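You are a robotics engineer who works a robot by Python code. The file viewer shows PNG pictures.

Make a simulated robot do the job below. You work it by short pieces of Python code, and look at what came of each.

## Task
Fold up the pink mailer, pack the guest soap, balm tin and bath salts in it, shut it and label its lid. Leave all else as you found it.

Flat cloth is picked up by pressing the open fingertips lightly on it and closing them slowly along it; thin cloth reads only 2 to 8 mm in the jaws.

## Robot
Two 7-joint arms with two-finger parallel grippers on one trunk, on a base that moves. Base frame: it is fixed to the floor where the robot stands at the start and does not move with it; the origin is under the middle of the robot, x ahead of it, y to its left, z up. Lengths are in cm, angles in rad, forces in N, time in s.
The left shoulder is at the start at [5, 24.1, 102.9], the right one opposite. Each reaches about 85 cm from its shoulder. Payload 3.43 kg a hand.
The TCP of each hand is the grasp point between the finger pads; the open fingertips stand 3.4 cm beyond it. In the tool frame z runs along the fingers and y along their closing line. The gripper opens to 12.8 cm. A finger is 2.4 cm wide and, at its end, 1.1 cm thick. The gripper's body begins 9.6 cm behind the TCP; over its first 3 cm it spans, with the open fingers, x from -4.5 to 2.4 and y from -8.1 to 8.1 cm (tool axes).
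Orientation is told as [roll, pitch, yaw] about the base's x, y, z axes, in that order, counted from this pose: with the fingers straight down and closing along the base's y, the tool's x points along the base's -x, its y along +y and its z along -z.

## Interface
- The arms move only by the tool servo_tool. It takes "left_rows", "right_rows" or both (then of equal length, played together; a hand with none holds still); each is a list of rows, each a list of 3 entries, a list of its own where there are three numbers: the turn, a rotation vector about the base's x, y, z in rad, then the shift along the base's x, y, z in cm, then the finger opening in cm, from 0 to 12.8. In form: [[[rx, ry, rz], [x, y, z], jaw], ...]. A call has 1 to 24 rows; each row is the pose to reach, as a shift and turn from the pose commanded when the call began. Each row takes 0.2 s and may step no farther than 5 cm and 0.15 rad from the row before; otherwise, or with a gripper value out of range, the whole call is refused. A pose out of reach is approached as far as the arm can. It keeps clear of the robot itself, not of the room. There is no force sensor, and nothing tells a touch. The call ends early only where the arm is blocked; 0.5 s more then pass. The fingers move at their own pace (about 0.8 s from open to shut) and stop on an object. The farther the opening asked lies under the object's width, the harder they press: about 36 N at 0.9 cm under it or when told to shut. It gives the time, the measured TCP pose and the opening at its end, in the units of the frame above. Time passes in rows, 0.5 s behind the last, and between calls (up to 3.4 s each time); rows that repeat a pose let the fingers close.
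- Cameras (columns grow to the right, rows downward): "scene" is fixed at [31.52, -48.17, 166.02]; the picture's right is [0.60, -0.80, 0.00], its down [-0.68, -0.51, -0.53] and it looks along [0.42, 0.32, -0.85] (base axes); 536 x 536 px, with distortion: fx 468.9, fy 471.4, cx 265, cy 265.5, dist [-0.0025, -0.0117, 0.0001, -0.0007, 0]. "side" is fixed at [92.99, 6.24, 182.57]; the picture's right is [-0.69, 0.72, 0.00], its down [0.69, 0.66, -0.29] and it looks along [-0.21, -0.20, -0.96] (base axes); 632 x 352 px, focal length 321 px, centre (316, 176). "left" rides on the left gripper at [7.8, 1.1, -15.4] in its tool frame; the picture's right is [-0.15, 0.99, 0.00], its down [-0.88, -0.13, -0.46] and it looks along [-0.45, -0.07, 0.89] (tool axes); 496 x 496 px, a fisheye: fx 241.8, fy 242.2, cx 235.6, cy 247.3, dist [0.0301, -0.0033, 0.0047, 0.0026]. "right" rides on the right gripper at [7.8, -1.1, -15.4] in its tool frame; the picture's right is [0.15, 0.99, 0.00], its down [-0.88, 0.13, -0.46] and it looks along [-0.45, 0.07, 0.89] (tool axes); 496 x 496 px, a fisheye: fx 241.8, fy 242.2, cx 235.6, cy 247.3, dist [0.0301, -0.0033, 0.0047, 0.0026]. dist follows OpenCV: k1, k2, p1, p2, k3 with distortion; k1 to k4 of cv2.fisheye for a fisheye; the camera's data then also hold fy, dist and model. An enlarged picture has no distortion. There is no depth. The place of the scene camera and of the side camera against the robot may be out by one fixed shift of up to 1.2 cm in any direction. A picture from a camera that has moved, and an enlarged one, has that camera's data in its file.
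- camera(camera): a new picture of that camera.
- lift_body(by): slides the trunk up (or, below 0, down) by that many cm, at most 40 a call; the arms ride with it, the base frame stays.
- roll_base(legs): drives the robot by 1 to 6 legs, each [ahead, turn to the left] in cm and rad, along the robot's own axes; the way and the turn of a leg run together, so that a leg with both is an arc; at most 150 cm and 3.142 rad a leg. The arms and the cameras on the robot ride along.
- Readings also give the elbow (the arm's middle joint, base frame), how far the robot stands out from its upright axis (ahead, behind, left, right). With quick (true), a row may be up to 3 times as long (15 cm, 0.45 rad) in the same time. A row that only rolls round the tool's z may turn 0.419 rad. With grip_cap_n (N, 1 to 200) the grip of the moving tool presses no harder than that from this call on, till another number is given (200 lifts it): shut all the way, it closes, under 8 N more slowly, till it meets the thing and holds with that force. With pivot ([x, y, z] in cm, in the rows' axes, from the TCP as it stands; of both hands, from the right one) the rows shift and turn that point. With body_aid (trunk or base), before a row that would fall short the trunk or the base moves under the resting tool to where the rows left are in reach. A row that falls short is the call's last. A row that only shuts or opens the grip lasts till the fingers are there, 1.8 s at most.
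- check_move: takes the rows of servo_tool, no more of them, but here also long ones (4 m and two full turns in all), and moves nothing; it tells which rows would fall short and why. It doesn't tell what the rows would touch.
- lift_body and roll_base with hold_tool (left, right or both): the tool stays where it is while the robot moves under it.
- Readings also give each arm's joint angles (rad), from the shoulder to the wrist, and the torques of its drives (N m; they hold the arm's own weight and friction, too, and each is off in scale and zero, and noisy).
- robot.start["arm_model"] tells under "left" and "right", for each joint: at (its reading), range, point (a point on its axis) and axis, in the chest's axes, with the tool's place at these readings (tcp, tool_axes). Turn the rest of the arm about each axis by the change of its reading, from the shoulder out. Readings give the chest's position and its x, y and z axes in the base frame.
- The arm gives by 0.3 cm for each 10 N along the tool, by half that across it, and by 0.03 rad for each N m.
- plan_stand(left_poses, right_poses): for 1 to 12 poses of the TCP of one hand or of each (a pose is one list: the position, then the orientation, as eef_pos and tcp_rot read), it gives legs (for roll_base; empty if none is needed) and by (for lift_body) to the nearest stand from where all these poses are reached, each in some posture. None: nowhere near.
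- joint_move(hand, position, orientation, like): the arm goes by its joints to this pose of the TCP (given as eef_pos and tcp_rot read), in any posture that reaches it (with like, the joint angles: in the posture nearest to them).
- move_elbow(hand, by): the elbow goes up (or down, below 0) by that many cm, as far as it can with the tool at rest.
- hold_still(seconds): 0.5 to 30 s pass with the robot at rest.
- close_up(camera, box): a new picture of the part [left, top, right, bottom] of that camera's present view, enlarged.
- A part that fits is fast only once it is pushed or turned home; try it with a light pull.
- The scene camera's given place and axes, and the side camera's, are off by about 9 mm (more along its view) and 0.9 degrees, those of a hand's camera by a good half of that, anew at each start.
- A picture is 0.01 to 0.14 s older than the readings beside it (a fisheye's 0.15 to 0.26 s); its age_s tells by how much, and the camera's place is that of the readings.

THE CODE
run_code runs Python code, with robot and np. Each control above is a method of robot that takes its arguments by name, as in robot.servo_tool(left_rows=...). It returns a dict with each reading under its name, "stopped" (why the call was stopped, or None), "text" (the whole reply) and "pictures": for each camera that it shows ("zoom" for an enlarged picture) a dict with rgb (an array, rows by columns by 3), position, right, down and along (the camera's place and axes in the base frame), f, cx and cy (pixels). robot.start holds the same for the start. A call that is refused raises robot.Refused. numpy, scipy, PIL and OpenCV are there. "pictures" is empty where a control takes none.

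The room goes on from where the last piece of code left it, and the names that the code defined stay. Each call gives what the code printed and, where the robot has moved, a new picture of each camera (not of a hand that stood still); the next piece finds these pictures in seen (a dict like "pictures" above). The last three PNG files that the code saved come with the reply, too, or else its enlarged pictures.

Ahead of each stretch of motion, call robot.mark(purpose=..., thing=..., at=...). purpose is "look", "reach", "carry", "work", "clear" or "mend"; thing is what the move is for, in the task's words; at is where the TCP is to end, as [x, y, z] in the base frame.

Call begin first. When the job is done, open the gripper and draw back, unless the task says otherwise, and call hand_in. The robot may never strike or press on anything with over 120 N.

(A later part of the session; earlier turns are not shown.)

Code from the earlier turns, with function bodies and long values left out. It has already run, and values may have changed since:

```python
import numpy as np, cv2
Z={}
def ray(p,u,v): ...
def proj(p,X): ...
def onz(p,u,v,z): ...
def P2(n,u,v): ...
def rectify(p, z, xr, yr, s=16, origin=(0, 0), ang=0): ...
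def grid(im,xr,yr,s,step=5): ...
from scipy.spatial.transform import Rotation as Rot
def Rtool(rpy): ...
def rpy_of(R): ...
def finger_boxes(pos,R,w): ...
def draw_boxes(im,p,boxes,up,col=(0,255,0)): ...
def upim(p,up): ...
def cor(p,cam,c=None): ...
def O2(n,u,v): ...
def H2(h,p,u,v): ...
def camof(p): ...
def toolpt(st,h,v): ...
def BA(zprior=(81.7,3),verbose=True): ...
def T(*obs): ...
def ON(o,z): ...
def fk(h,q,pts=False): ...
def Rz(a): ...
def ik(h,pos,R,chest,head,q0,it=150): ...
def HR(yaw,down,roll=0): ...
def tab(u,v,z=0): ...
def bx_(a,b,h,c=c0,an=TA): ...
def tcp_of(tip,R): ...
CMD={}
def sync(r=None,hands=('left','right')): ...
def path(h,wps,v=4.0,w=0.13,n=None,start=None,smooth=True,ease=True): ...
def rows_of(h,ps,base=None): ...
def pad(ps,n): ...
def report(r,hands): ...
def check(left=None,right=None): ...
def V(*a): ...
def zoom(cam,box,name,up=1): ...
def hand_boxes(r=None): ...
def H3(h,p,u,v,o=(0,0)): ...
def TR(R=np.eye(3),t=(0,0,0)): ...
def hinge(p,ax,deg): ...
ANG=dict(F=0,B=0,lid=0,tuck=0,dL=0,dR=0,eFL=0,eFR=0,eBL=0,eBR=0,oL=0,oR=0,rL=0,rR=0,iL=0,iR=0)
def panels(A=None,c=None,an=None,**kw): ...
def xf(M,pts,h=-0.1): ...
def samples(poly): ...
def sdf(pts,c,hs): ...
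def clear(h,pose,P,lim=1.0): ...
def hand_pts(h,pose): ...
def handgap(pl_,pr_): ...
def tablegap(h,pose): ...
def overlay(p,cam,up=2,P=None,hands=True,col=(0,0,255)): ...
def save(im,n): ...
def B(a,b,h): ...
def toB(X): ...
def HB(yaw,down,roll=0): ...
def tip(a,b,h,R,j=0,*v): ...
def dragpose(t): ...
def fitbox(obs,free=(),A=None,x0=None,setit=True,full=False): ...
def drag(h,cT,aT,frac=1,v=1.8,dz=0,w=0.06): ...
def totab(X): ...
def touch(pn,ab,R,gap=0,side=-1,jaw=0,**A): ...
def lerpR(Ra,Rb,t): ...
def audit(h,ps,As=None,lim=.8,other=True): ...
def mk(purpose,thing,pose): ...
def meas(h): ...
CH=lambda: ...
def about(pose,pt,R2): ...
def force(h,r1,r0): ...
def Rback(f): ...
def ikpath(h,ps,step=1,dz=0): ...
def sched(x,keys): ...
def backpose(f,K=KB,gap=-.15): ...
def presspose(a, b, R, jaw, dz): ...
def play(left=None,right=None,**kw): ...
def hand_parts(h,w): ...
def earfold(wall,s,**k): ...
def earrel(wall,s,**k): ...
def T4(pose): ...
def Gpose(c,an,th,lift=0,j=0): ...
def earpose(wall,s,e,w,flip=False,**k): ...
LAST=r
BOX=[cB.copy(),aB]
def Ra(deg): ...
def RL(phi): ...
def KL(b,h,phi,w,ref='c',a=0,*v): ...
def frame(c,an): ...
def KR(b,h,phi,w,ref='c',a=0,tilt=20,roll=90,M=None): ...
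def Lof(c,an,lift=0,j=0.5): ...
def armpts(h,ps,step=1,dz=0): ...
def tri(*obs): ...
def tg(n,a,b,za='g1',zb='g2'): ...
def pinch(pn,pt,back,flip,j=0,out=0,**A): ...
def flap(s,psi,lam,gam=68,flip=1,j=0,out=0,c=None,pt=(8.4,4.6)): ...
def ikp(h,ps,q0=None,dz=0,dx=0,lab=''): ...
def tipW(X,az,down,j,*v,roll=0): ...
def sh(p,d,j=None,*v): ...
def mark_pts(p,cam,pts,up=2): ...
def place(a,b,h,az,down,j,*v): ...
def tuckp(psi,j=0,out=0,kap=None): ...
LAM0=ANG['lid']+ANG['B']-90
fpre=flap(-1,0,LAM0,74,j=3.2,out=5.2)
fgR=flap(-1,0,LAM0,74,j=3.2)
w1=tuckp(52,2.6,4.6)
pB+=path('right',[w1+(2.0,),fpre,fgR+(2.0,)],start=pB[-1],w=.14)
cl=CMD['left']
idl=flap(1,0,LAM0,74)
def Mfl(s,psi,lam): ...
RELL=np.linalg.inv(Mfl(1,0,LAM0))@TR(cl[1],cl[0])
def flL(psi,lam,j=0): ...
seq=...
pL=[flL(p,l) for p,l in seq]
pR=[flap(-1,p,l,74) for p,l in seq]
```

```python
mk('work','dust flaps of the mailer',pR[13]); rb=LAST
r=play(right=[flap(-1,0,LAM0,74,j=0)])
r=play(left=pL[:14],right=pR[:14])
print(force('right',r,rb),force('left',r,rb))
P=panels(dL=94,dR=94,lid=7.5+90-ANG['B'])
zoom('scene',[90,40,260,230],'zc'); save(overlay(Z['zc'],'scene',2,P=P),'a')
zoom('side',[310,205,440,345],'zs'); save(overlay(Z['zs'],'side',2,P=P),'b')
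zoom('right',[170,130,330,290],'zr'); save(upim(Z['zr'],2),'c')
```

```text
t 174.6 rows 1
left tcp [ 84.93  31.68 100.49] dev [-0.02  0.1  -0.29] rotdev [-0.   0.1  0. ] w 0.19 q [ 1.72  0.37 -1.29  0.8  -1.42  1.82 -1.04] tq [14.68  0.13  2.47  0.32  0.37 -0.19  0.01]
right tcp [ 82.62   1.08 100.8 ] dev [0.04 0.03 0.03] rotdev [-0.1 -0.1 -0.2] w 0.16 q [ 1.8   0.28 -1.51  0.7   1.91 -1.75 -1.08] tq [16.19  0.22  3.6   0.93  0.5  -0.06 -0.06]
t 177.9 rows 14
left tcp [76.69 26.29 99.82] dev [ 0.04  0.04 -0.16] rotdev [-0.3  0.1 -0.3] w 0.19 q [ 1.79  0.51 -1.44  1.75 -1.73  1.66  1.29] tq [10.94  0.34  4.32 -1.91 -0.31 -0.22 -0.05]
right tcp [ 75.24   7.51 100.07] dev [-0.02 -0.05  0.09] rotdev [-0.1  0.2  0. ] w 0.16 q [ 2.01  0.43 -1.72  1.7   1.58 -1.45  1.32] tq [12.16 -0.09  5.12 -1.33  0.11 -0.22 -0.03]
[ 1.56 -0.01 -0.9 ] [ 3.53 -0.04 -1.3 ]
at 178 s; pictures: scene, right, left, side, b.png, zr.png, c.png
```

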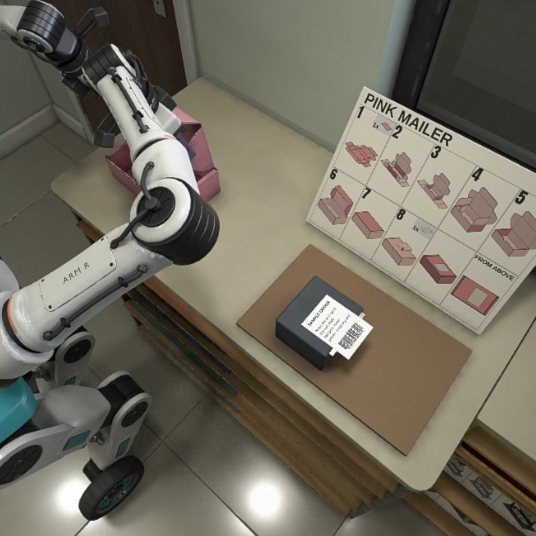

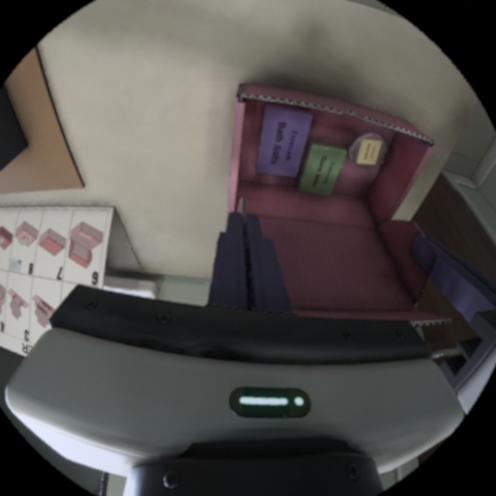

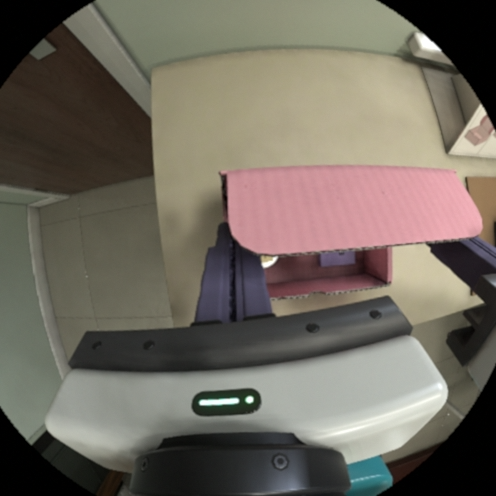

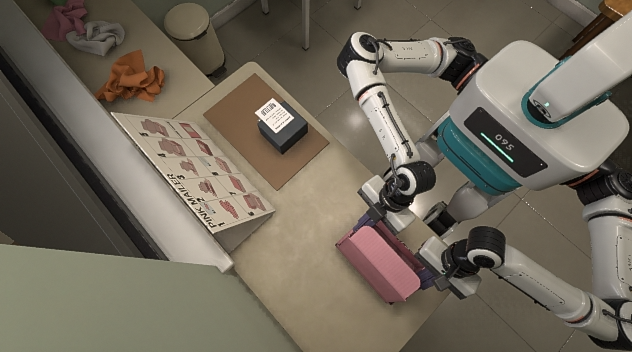

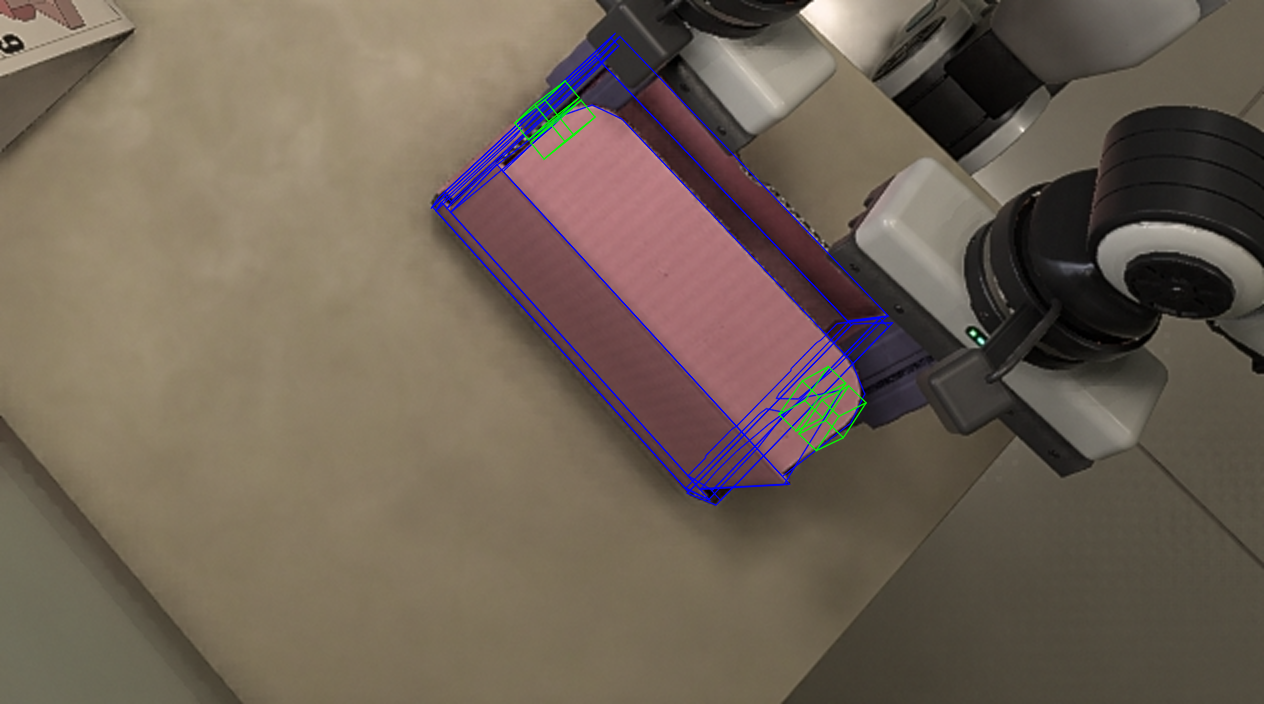

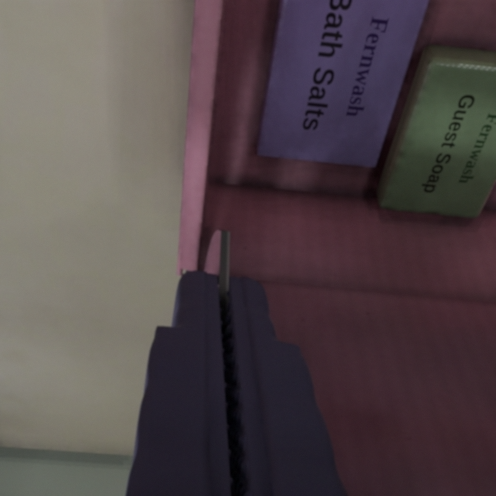

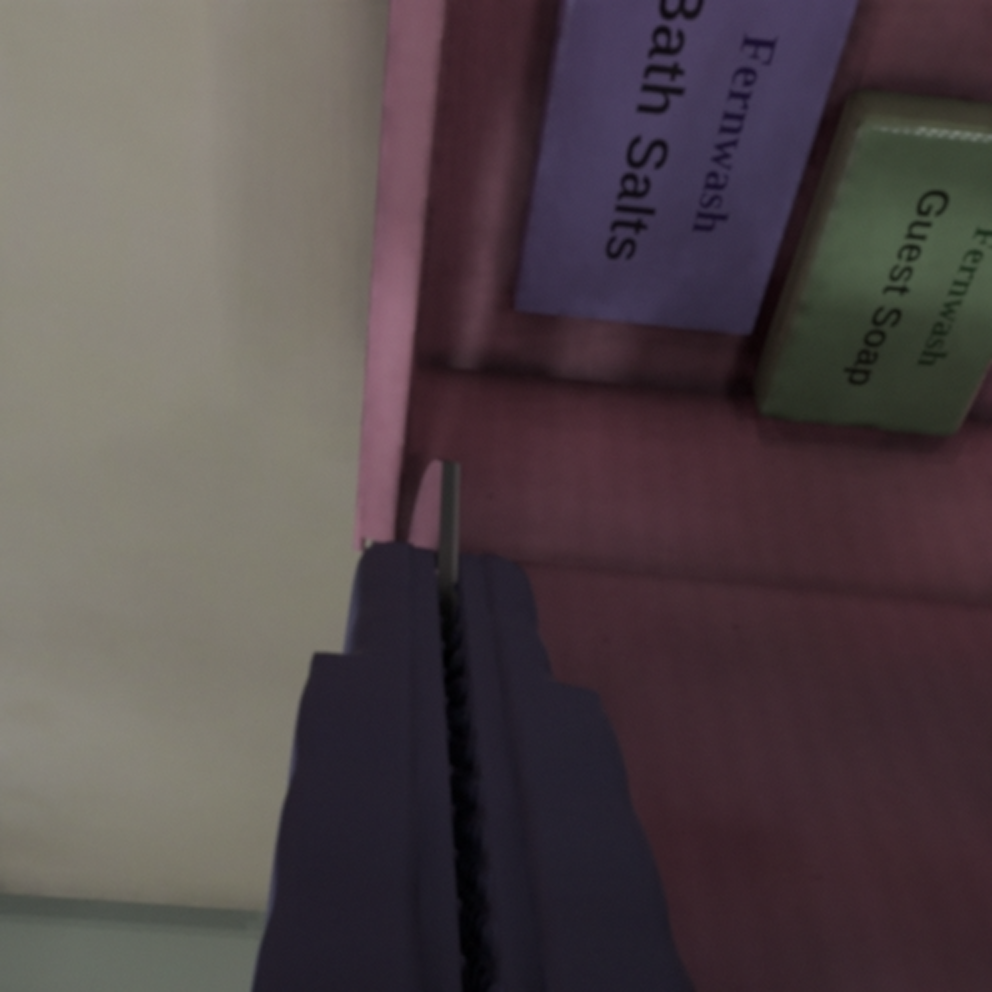

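```python
seq=[(94,l) for l in [11,16,21.5,27,32.5,38,43,47,49.5]]
pL=[flL(p,l) for p,l in seq]; pR=[flap(-1,p,l,74) for p,l in seq]
check(left=pL,right=pR)
mk('work','lid of the mailer',pR[-1]); rb=LAST
r=play(left=pL,right=pR)
print(force('right',r,rb),force('left',r,rb))
ANG.update(dL=94,dR=94,lid=49.5+90-ANG['B'])
zoom('scene',[90,90,240,240],'zc'); save(overlay(Z['zc'],'scene',2),'a')
zoom('side',[320,195,440,315],'zs'); save(overlay(Z['zs'],'side',2),'b')
zoom('right',[190,130,440,290],'zr'); save(upim(Z['zr'],2),'c')
```

```text
9 rows: every row is in reach
t 180.2 rows 9
left tcp [71.27 26.65 92.28] dev [ 0.06 -0.02 -0.2 ] rotdev [-0.1  0.3 -0.2] w 0.19 q [ 1.67  0.5  -1.95  2.41 -2.79  1.79  2.05] tq [ 8.74  1.76  2.66 -0.2  -0.43  0.52  0.07]
right tcp [69.82  7.94 92.48] dev [ 0.   -0.03 -0.03] rotdev [-0.1  0.4  0.3] w 0.16 q [ 1.89  0.34 -2.11  2.37  0.49 -1.67  2.26] tq [11.34  1.04  4.1   0.58 -0.66 -0.99 -0.05]
[-4.6  -1.25  4.21] [-4.82  3.23  1.88]
at 180 s; pictures: scene, right, left, side, b.png, zr.png, c.png
```

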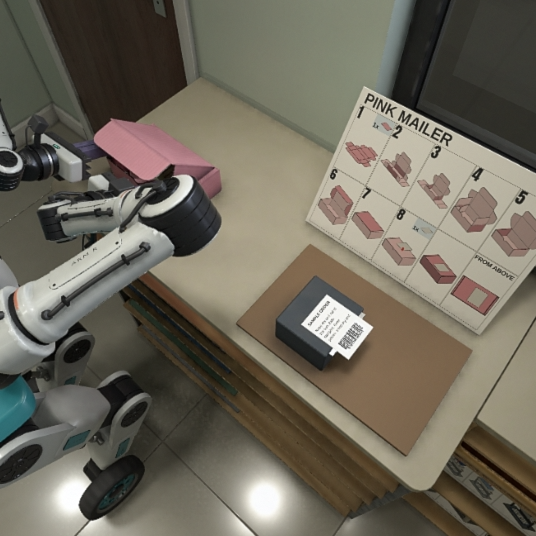

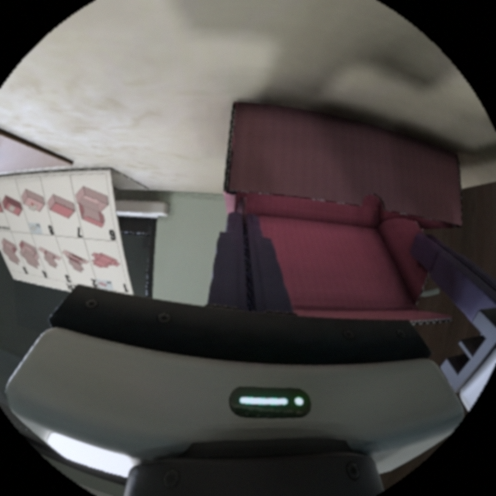

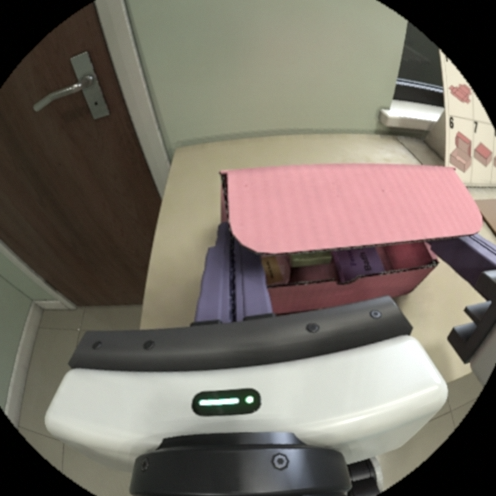

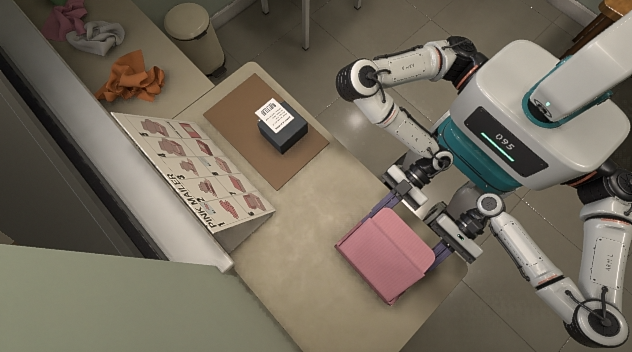

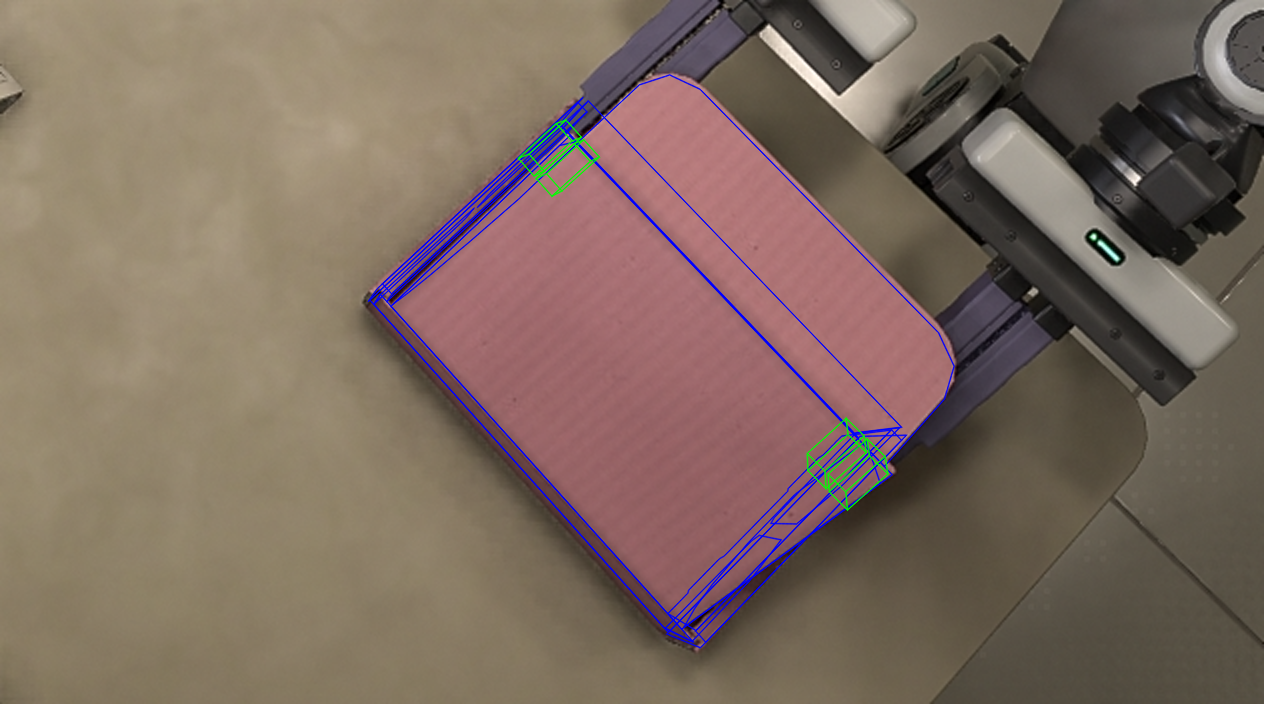

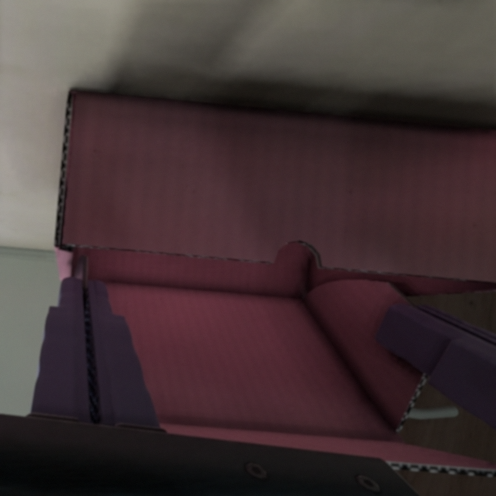

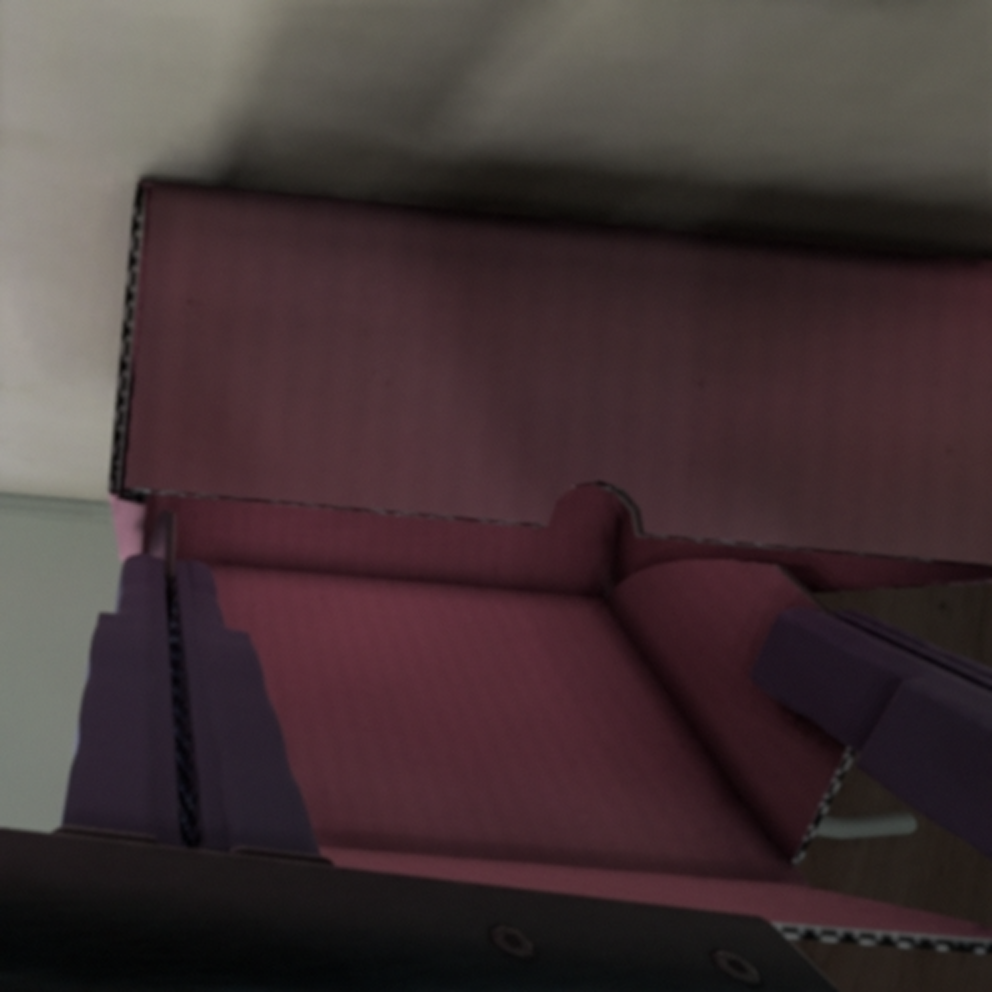

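```python
pL=[flL(91.5,49.5,0),flL(90,49.5,2.2)]; pR=[flap(-1,91.5,49.5,74,j=0),flap(-1,90,49.5,74,j=2.2)]
mk('clear','dust flaps of the mailer',pR[-1]); rb=LAST
r=play(left=pL,right=pR)
ANG.update(dL=90,dR=90)
zoom('scene',[85,105,235,235],'zc'); save(overlay(Z['zc'],'scene',2),'a')
zoom('side',[320,195,440,315],'zs'); save(overlay(Z['zs'],'side',2),'b')
zoom('right',[190,130,440,290],'zr'); save(upim(Z['zr'],2),'c')
```

```text
t 181.1 rows 2
left tcp [71.17 27.16 92.32] dev [-0.06  0.1  -0.15] rotdev [-0.2  0.1  0. ] w 2.15 q [ 1.74  0.51 -2.02  2.43 -2.79  1.74  2.04] tq [ 8.64  0.48  3.25 -0.56 -0.79  0.39  0.07]
right tcp [69.82  7.62 92.51] dev [0.04 0.03 0.01] rotdev [ 0.1 -0.  -0.2] w 2.18 q [ 1.91  0.35 -2.14  2.38  0.46 -1.65  2.22] tq [ 9.73 -0.24  3.83  0.77 -0.74 -0.68 -0.05]
at 181 s; pictures: scene, right, left, side, b.png, zr.png, c.png
```

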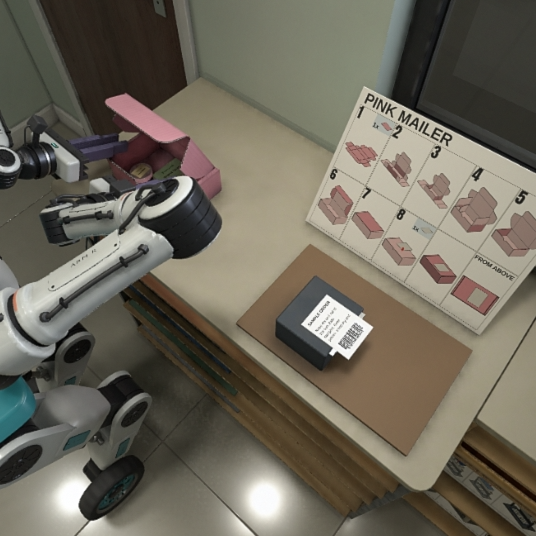

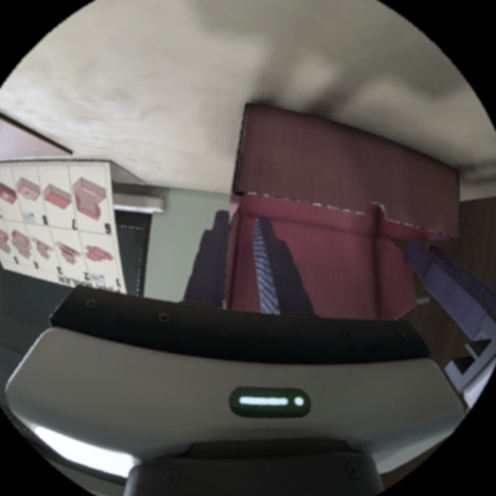

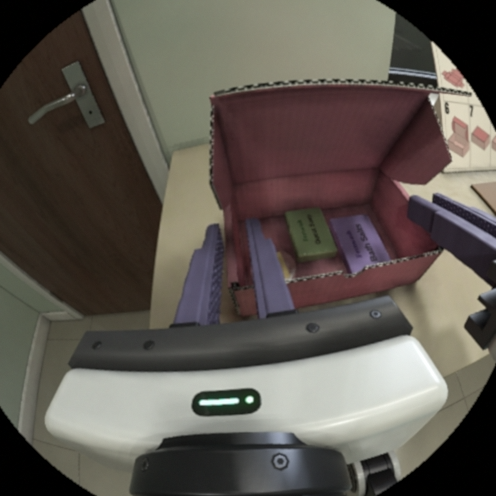

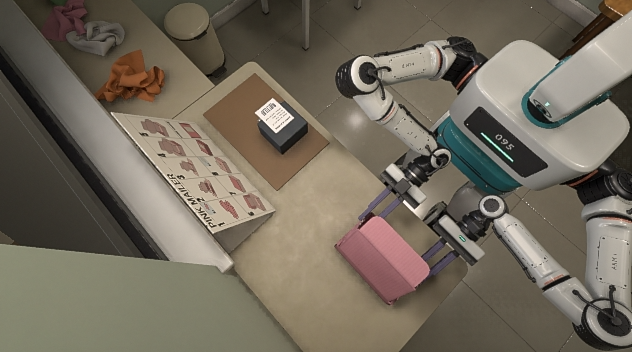

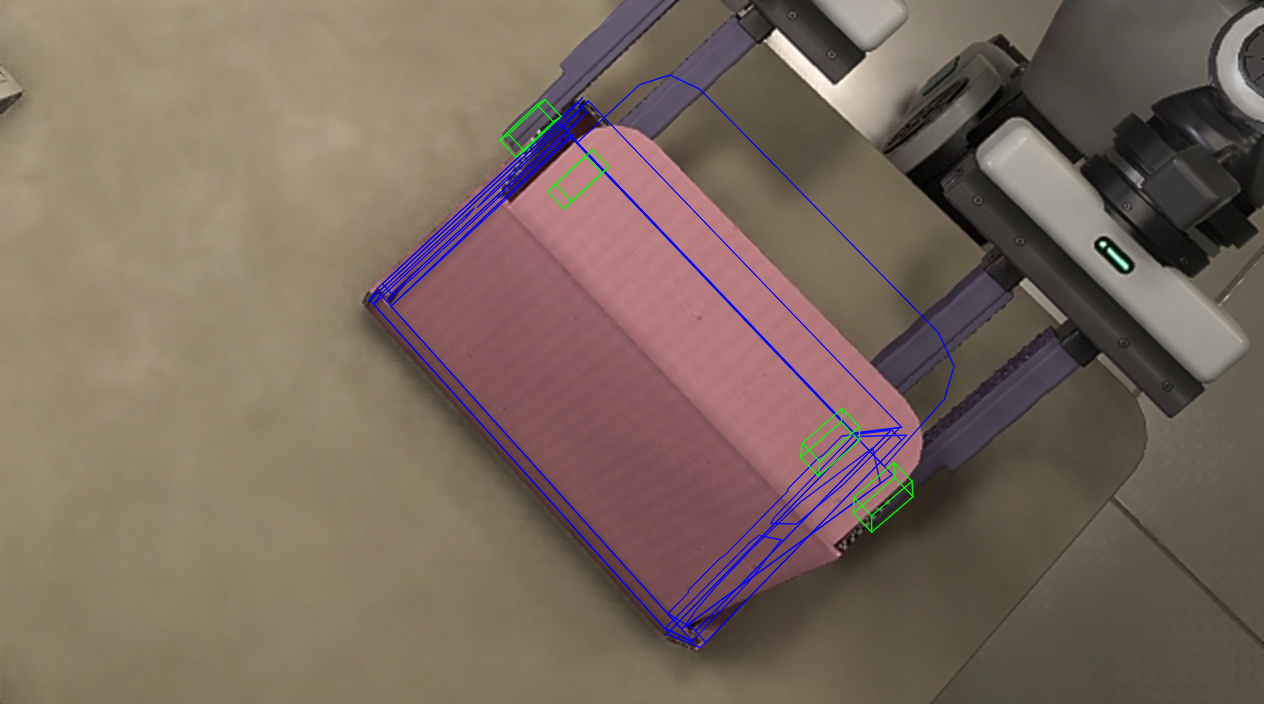

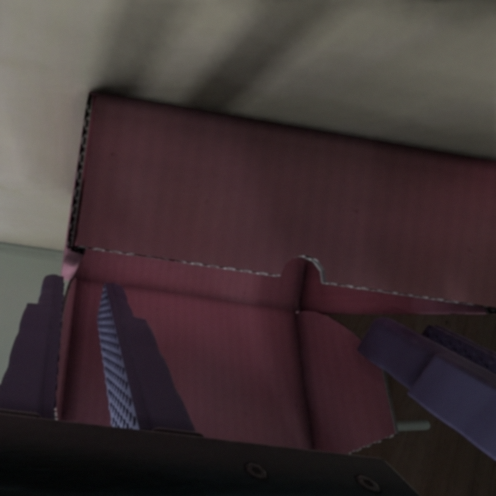

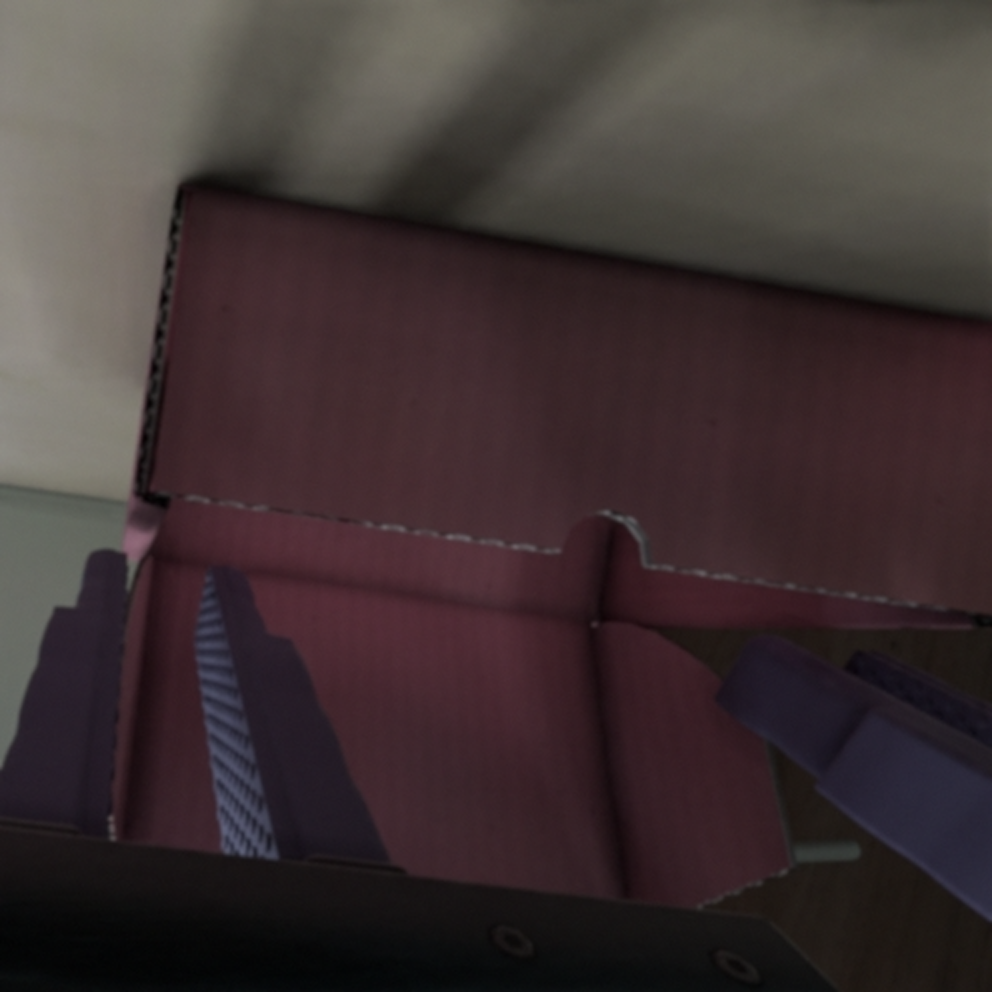

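```python
zoom('left',[360,150,430,220],'zl2'); zoom('right',[355,215,425,285],'zr2'); zoom('left',[190,70,490,300],'zl')
save(upim(Z['zl2'],2),'a'); save(upim(Z['zr2'],2),'b'); save(upim(Z['zl'],2),'c')
```

```text
at 181 s; pictures: a.png, b.png, c.png
```

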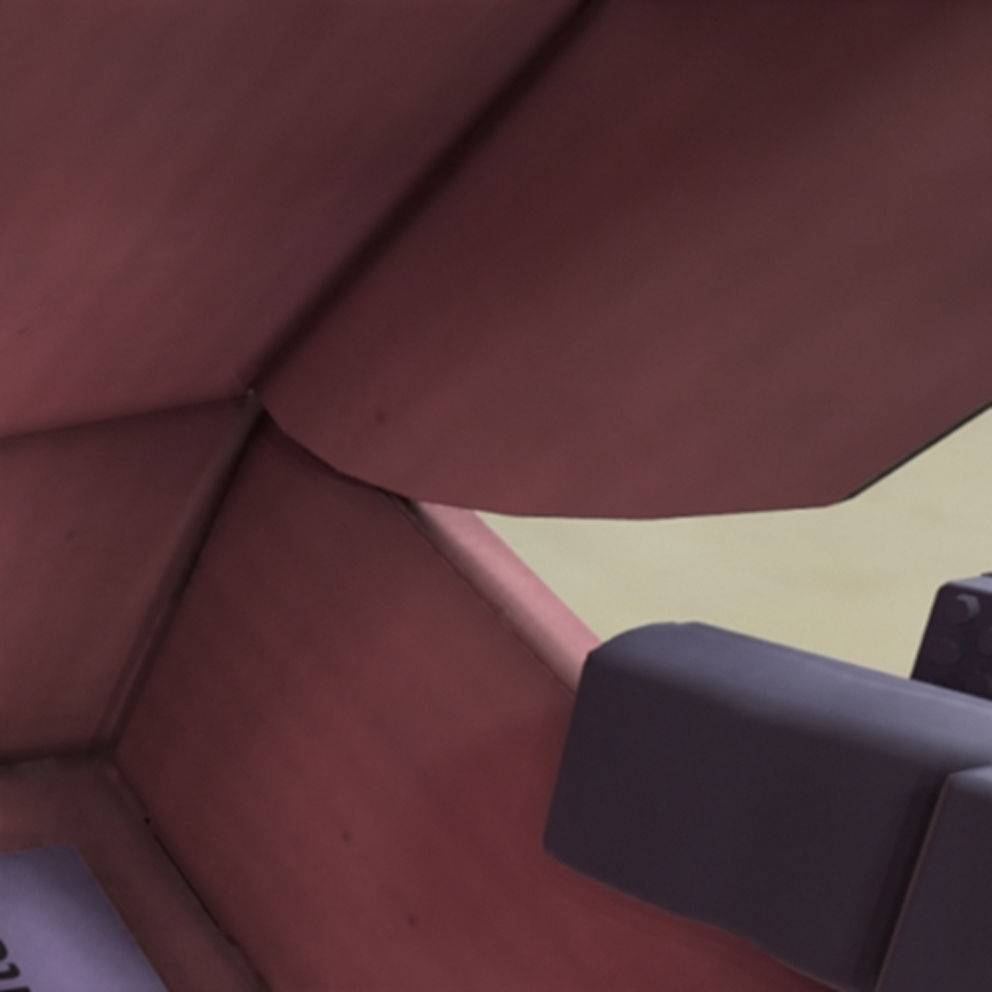

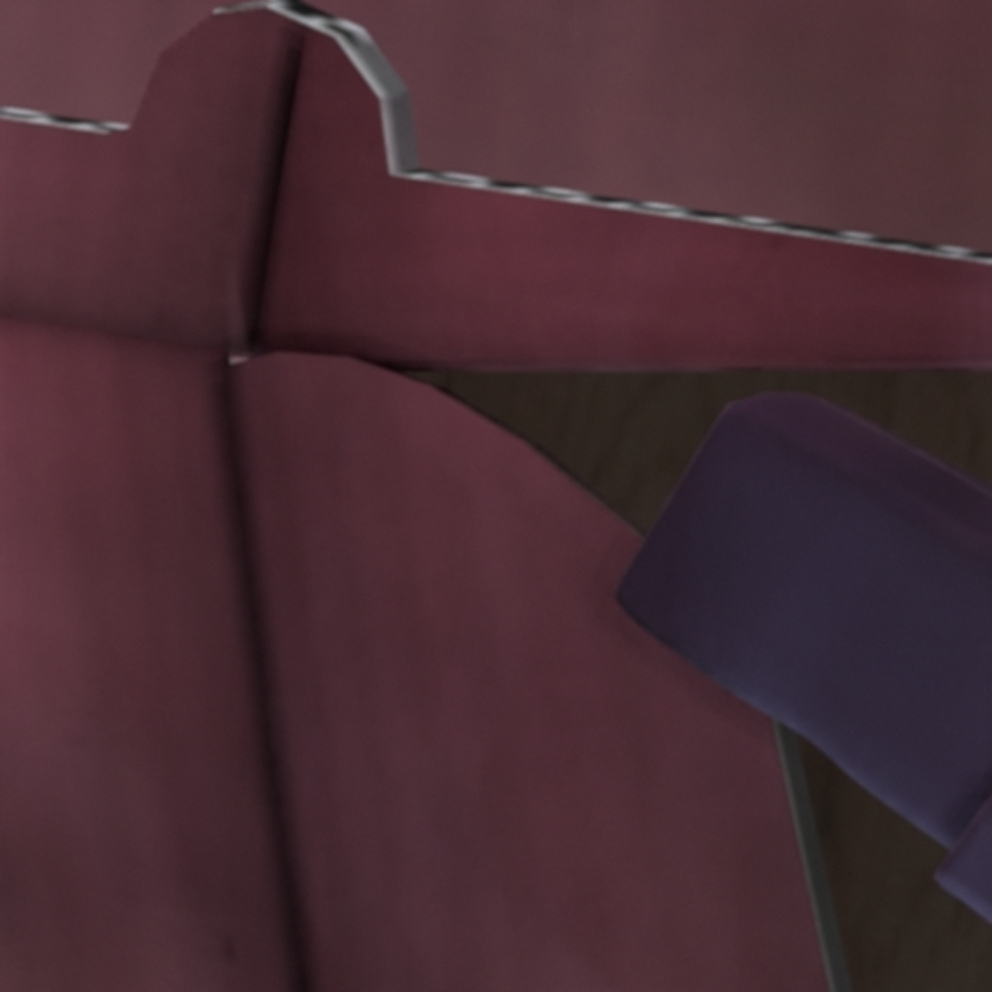

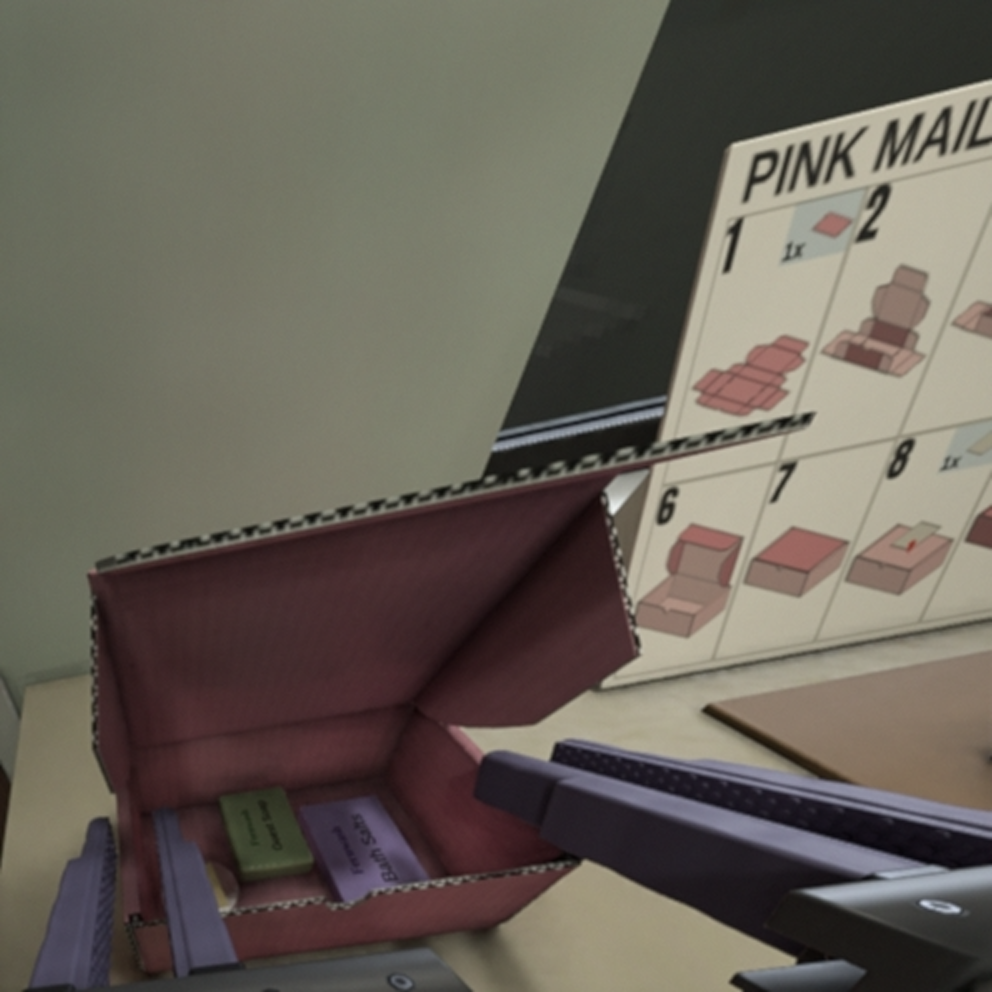

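```python
ANG.update(lid=25+1.5,dL=80,dR=80,tuck=50)
obs=[('lid',(27.15,9.75,-.1),O2('zl',92,574)),('lid',(27.15,9.75,-.1),O2('zs',838,556)),('lid',(27.15,-9.75,-.1),O2('zs',505,203)),('dR',(24.35,-15.75,-.1),O2('zl',639,654)),('dR',(19.7,-15.75),O2('zl',535,724)),('dL',(24.35,15.75,-.1),O2('zl',96,750)),('dL',(24.35,15.75),O2('zr',790,868)),
('tuck',(33.45,7.3,-.1),O2('zs',905,402)),('oL',(7,17.65,-.1),O2('zs',702,648)),('oR',(7,-10.8,-.1),O2('zs',364,301)),('oR',(-7,-17.65,-.1),O2('zs',583,99)),('oL',(-7,17.65,-.1),O2('zl',130,918)),('oR',(-7,-17.65,-.1),O2('zr',140,494))]
fitbox(obs,('lid','dL','dR','tuck'))
save(overlay(Z['zl'],'left',2),'a')
zoom('scene',[375,215,515,335],'card'); save(upim(Z['card'],2),'b')
```

```text
box [75.99 16.85 82.28] yaw -4.14  {'lid': np.float64(24.9), 'dL': np.float64(81.2), 'dR': np.float64(80.5), 'tuck': np.float64(57.4)} res [0.1  0.09 0.32 0.09 0.03 0.06 0.2  0.06 0.14 0.12 0.2  0.44 0.05]
at 181 s; pictures: a.png, card.png, b.png
```

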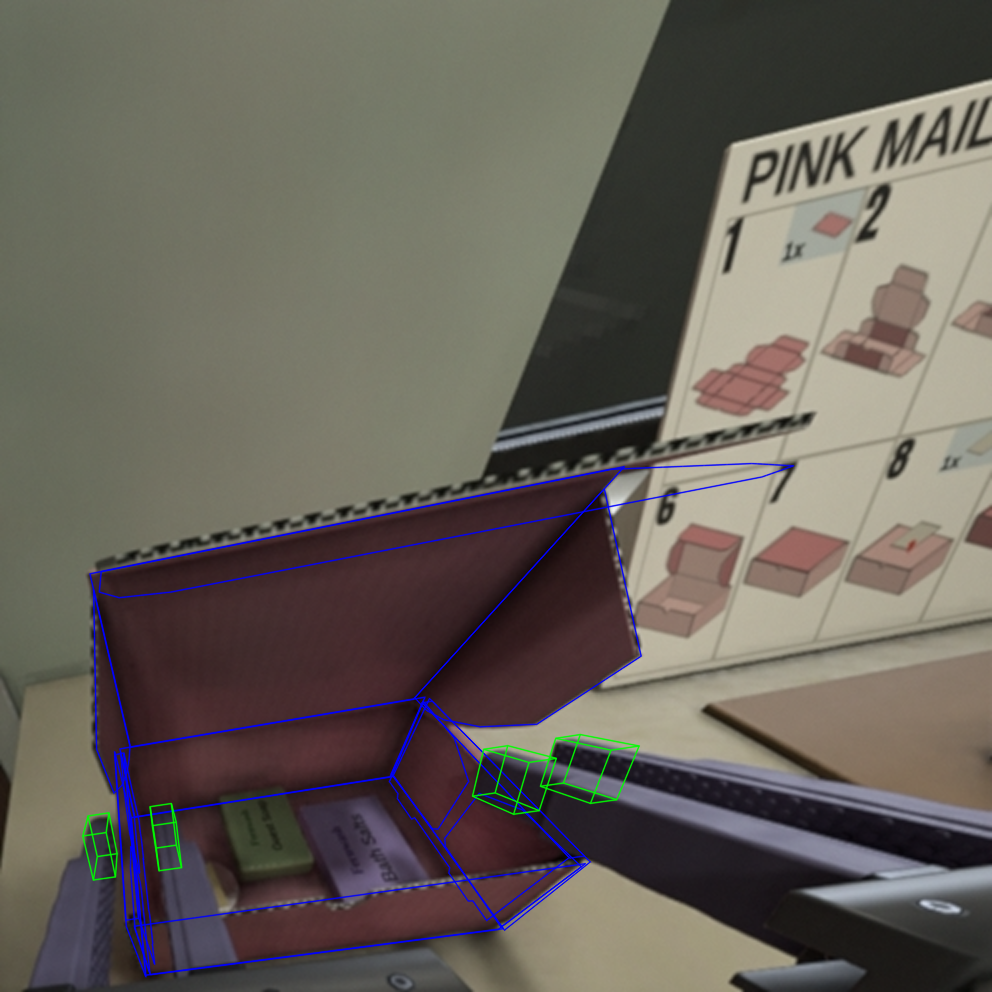

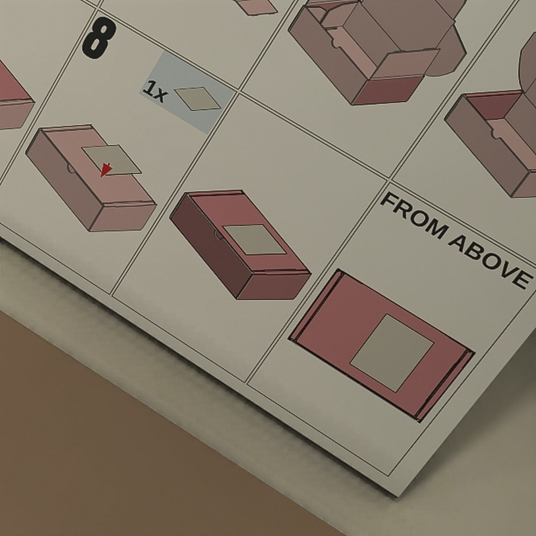

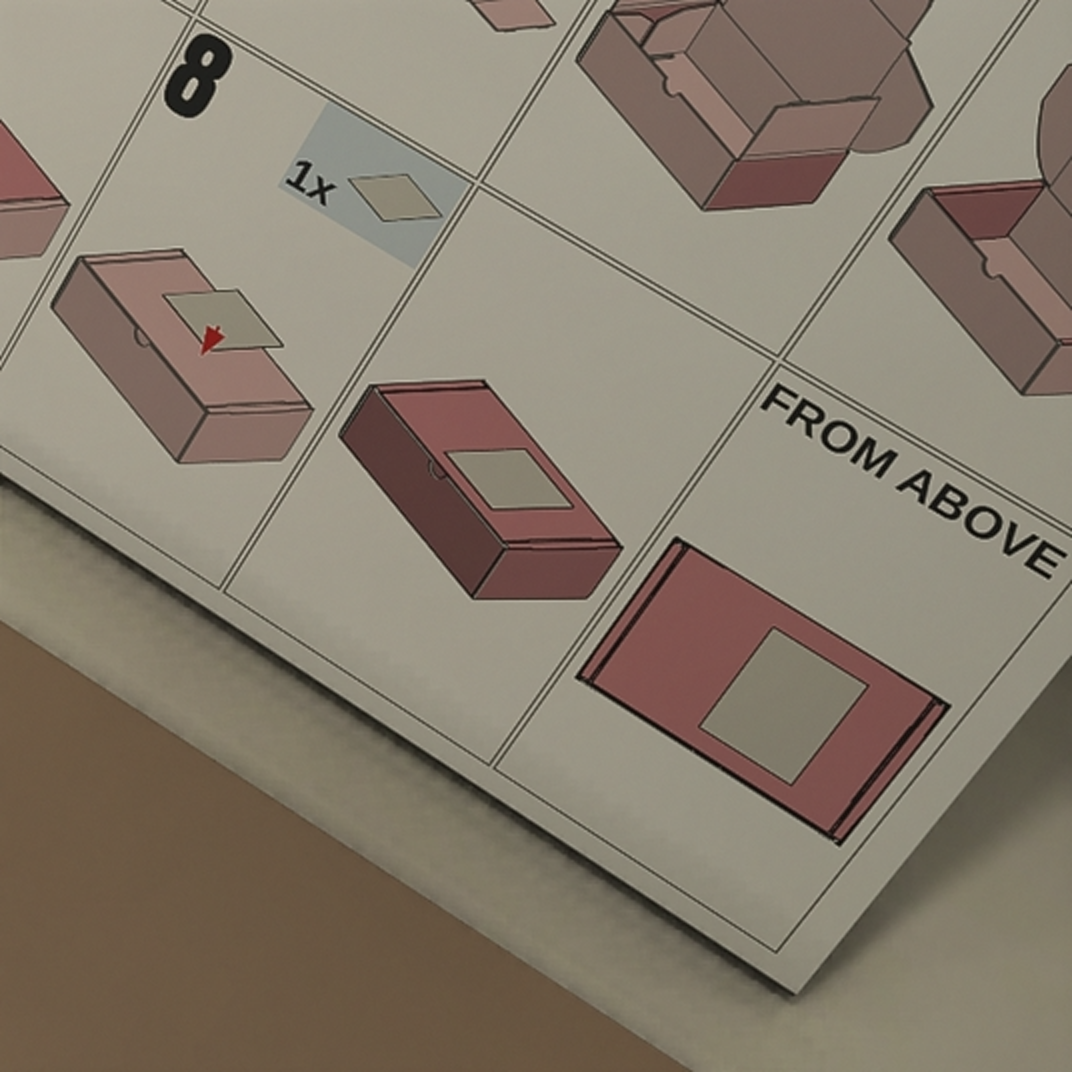

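```python
ANG['tuck']=49; LAM=ANG['lid']+ANG['B']-90; print(LAM)
def Rb(deg): return Rot.from_rotvec(Rz(BOX[1])[:,1]*np.radians(deg)).as_matrix()
def RS(d): return Rb(-d)@HB(-90,90,180)
HA,HH=6.9+6.95*np.cos(np.radians(ANG['B'])),6.95
BS=-5.0
def strad(F,d,w,*v):
    """left hand astride the lid's front crease; F is the front finger's inner tip edge (a,h)"""
    dd=np.radians(d); C=np.array(F)+w/2*np.array([np.cos(dd),np.sin(dd)])
    return tip(C[0],BS,C[1],RS(d),w,*v)
def Fof(lam,psi,t,d,gap=0):
    l=np.radians(lam); k=np.radians(lam+psi); dd=np.radians(d)
    C=np.array([HA-13.3*np.sin(l),HH+13.3*np.cos(l)]); e=np.array([-np.sin(k),np.cos(k)]); n=np.array([np.cos(k),np.sin(k)])
    u=np.array([np.cos(dd),np.sin(dd)])
    return C+t*e+n*(0.15+gap+max(0,0.9*(u@n)))
def wof(F,d,lam):
    l=np.radians(lam); dd=np.radians(d); n=np.array([np.cos(l),np.sin(l)]); u=np.array([np.cos(dd),np.sin(dd)])
    w=(0.15-(F-np.array([HA,HH]))@n)/(u@n); X=F+w*u; return w,(X-np.array([HA,HH]))@np.array([-np.sin(l),np.cos(l)])
SCH=[(LAM,49,4.0,4),(29,52,4.0,6),(36,57,4.1,8),(40.5,62,4.2,10),(44,68,4.2,11),(47,76,4.2,12),(50,84,4.2,13),(52,91,4.2,13),(54,98,4.2,13),(55.5,103,4.2,13),(57,107,4.2,13)]
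for l,p,t,d in SCH:
    F=Fof(l,p,t,d); print(l,p,F,np.round(wof(F,d,l),2))
WS_=5.8
pre=strad(Fof(LAM,49,4.0,4,gap=1.6),4,WS_)
cl=CMD['left']; cr=CMD['right']
WL=[tip(-4.6,10.8,11.5,lerpR(cl[1],pre[1],.17),2.2),tip(-8.5,9.5,18,lerpR(cl[1],pre[1],.45),2.6),tip(-6.5,3.5,24.3,lerpR(cl[1],pre[1],.75),4.5),tip(-0.8,-3.5,24.3,lerpR(cl[1],pre[1],.96),WS_),pre+(1.5,)]
pL=path('left',WL,w=.135)
for at in (9.4,9.5,9.6):
    stop=KR(8.0,3.3,35,0,'c',a=at,tilt=20,roll=90); print(at,clear('right',stop,panels(),1.0)[:3])
stop=KR(8.0,3.3,35,0,'c',a=9.55,tilt=20,roll=90); stop0=KR(9.0,3.9,35,0,'c',a=10.6,tilt=20,roll=90)
WR=[tip(-4.6,-12.6,9.8,lerpR(cr[1],stop[1],.15),2.0),tip(-1.5,-16,9.3,lerpR(cr[1],stop[1],.42),0.8),tip(7.5,-15,7,lerpR(cr[1],stop[1],.78),0),stop0,stop+(.7,)]
pR=path('right',WR,w=.135)
print(len(pL),len(pR))
audit('left',pL,lim=1.5,other=False); audit('right',pR,lim=1.5,other=False)
n=max(len(pL),len(pR)); print([handgap(a,b)[0] for a,b in zip(pad(pL,n),pad(pR,n))])
ikp('left',pL); ikp('right',pR); check(left=pad(pL,n),right=pad(pR,n))
```

```text
23.3728809973053
23.3728809973053 49 [-1.86 20.83] [ 3.02 15.28]
29 52 [-3.26 19.59] [ 3.33 14.76]
36 57 [-4.84 17.72] [ 3.92 13.88]
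40.5 62 [-5.69 16.3 ] [ 4.4  13.17]
44 68 [-6.11 15.08] [ 4.76 12.42]
47 76 [-6.25 13.86] [ 5.11 11.53]
50 84 [-6.23 12.69] [ 5.4  10.64]
52 91 [-6.05 11.87] [5.6  9.85]
54 98 [-5.78 11.13] [5.74 9.1 ]
55.5 103 [-5.56 10.63] [5.8  8.58]
57 107 [-5.37 10.2 ] [5.85 8.15]
9.4 [(-0.41, 'fing+', 'oR'), (-0.21, 'fing+', 'B'), (-0.17, 'tip+', 'eBR')]
9.5 [(-0.32, 'fing+', 'oR'), (-0.24, 'fing+', 'B'), (-0.12, 'tip+', 'B')]
9.6 [(-0.23, 'fing+', 'B'), (-0.22, 'fing+', 'oR'), (-0.12, 'fing+', 'eBR')]
17 13
0 [-2.9 10.2  9.3] [(1.33, 'tip-', 'dL')]  
1 [-3.8 10.7 10.4] []  
2 [-4.7 10.8 11.7] []  
3 [-5.9 10.5 13.2] []  
4 [-7.1 10.2 14.9] []  
5 [-8.1  9.8 16.6] []  
6 [-8.5  9.4 18.3] []  
7 [-8.5  8.6 20.1] []  
8 [-8.   7.2 22. ] []  
9 [-7.4  5.5 23.6] []  
10 [-6.6  3.7 24.3] []  
11 [-5.1  1.4 24.3] []  
12 [-2.8 -1.5 24.3] []  
13 [-0.9 -3.4 24.3] []  
14 [ 0.3 -4.4 23.9] []  
15 [ 1.2 -5.  23. ] []  
16 [ 1.5 -5.  22.6] []  
0 [ -3.7 -10.9   9.4] []  
1 [ -4.6 -12.8   9.8] []  
2 [ -3.8 -14.5   9.6] []  
3 [ -2.3 -15.8   9.4] []  
4 [ -0.5 -16.    9.2] []  
5 [  2.1 -15.7   8.6] []  
6 [  5.1 -15.4   7.8] []  
7 [  7.6 -15.    7. ] []  
8 [  9.6 -12.4   5.4] [(1.5, 'tip+', 'oR')]  
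9 [10.6 -9.4  4.1] [(1.2, 'fing+', 'oR'), (1.25, 'tip+', 'oR'), (1.27, 'fing+', 'B'), (1.3, 'tip+', 'B')]  
10 [10.5 -8.7  3.7] [(0.77, 'fing+', 'B'), (0.78, 'fing+', 'oR'), (0.84, 'fing+', 'eBR'), (0.92, 'tip+', 'oR')]  
11 [10.  -8.3  3.5] [(0.16, 'fing+', 'B'), (0.17, 'fing+', 'oR'), (0.23, 'fing+', 'eBR'), (0.36, 'tip+', 'eBR')]  
12 [ 9.6 -8.3  3.5] [(-0.27, 'fing+', 'oR'), (-0.26, 'fing+', 'B'), (-0.1, 'fing+', 'eBR'), (-0.07, 'tip+', 'B')]  
[8.7, 12.7, 16.1, 19.1, 21.6, 22.8, 23.9, 25.0, 24.3, 23.3, 21.5, 18.5, 15.2, 13.2, 12.2, 11.1, 10.7]
 left max err 1.7 at 2/17, min margin 0.00 at 1 q [ 2.09 -0.17 -1.74  0.66 -1.11  1.77 -0.71] elbow [ 57.  34. 123.] wrist [ 75.  12. 132.]
 right max err 1.4 at 1/13, min margin 0.00 at 1 q [ 0.93  0.62 -0.8   1.42  1.64 -1.01  0.58] elbow [ 47. -23.  94.] wrist [ 74. -12. 100.]
17 rows: left hand would fall short: row 3, 4, 5, 6 (row 3: joint 4 at its end (1 is at the shoulder); short by 1.8 cm and 0.122 rad; another posture of the arm reaches the last pose; with body_aid the robot looks for a place from which the rows are in reach)
right hand would fall short: row 2, 3 (row 2: joint 4 at its end (1 is at the shoulder); short by 1.0 cm and 0.052 rad; another posture of the arm reaches the last pose; with body_aid the robot looks for a place from which the rows are in reach)
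at 181 s; pictures: scene, side
```

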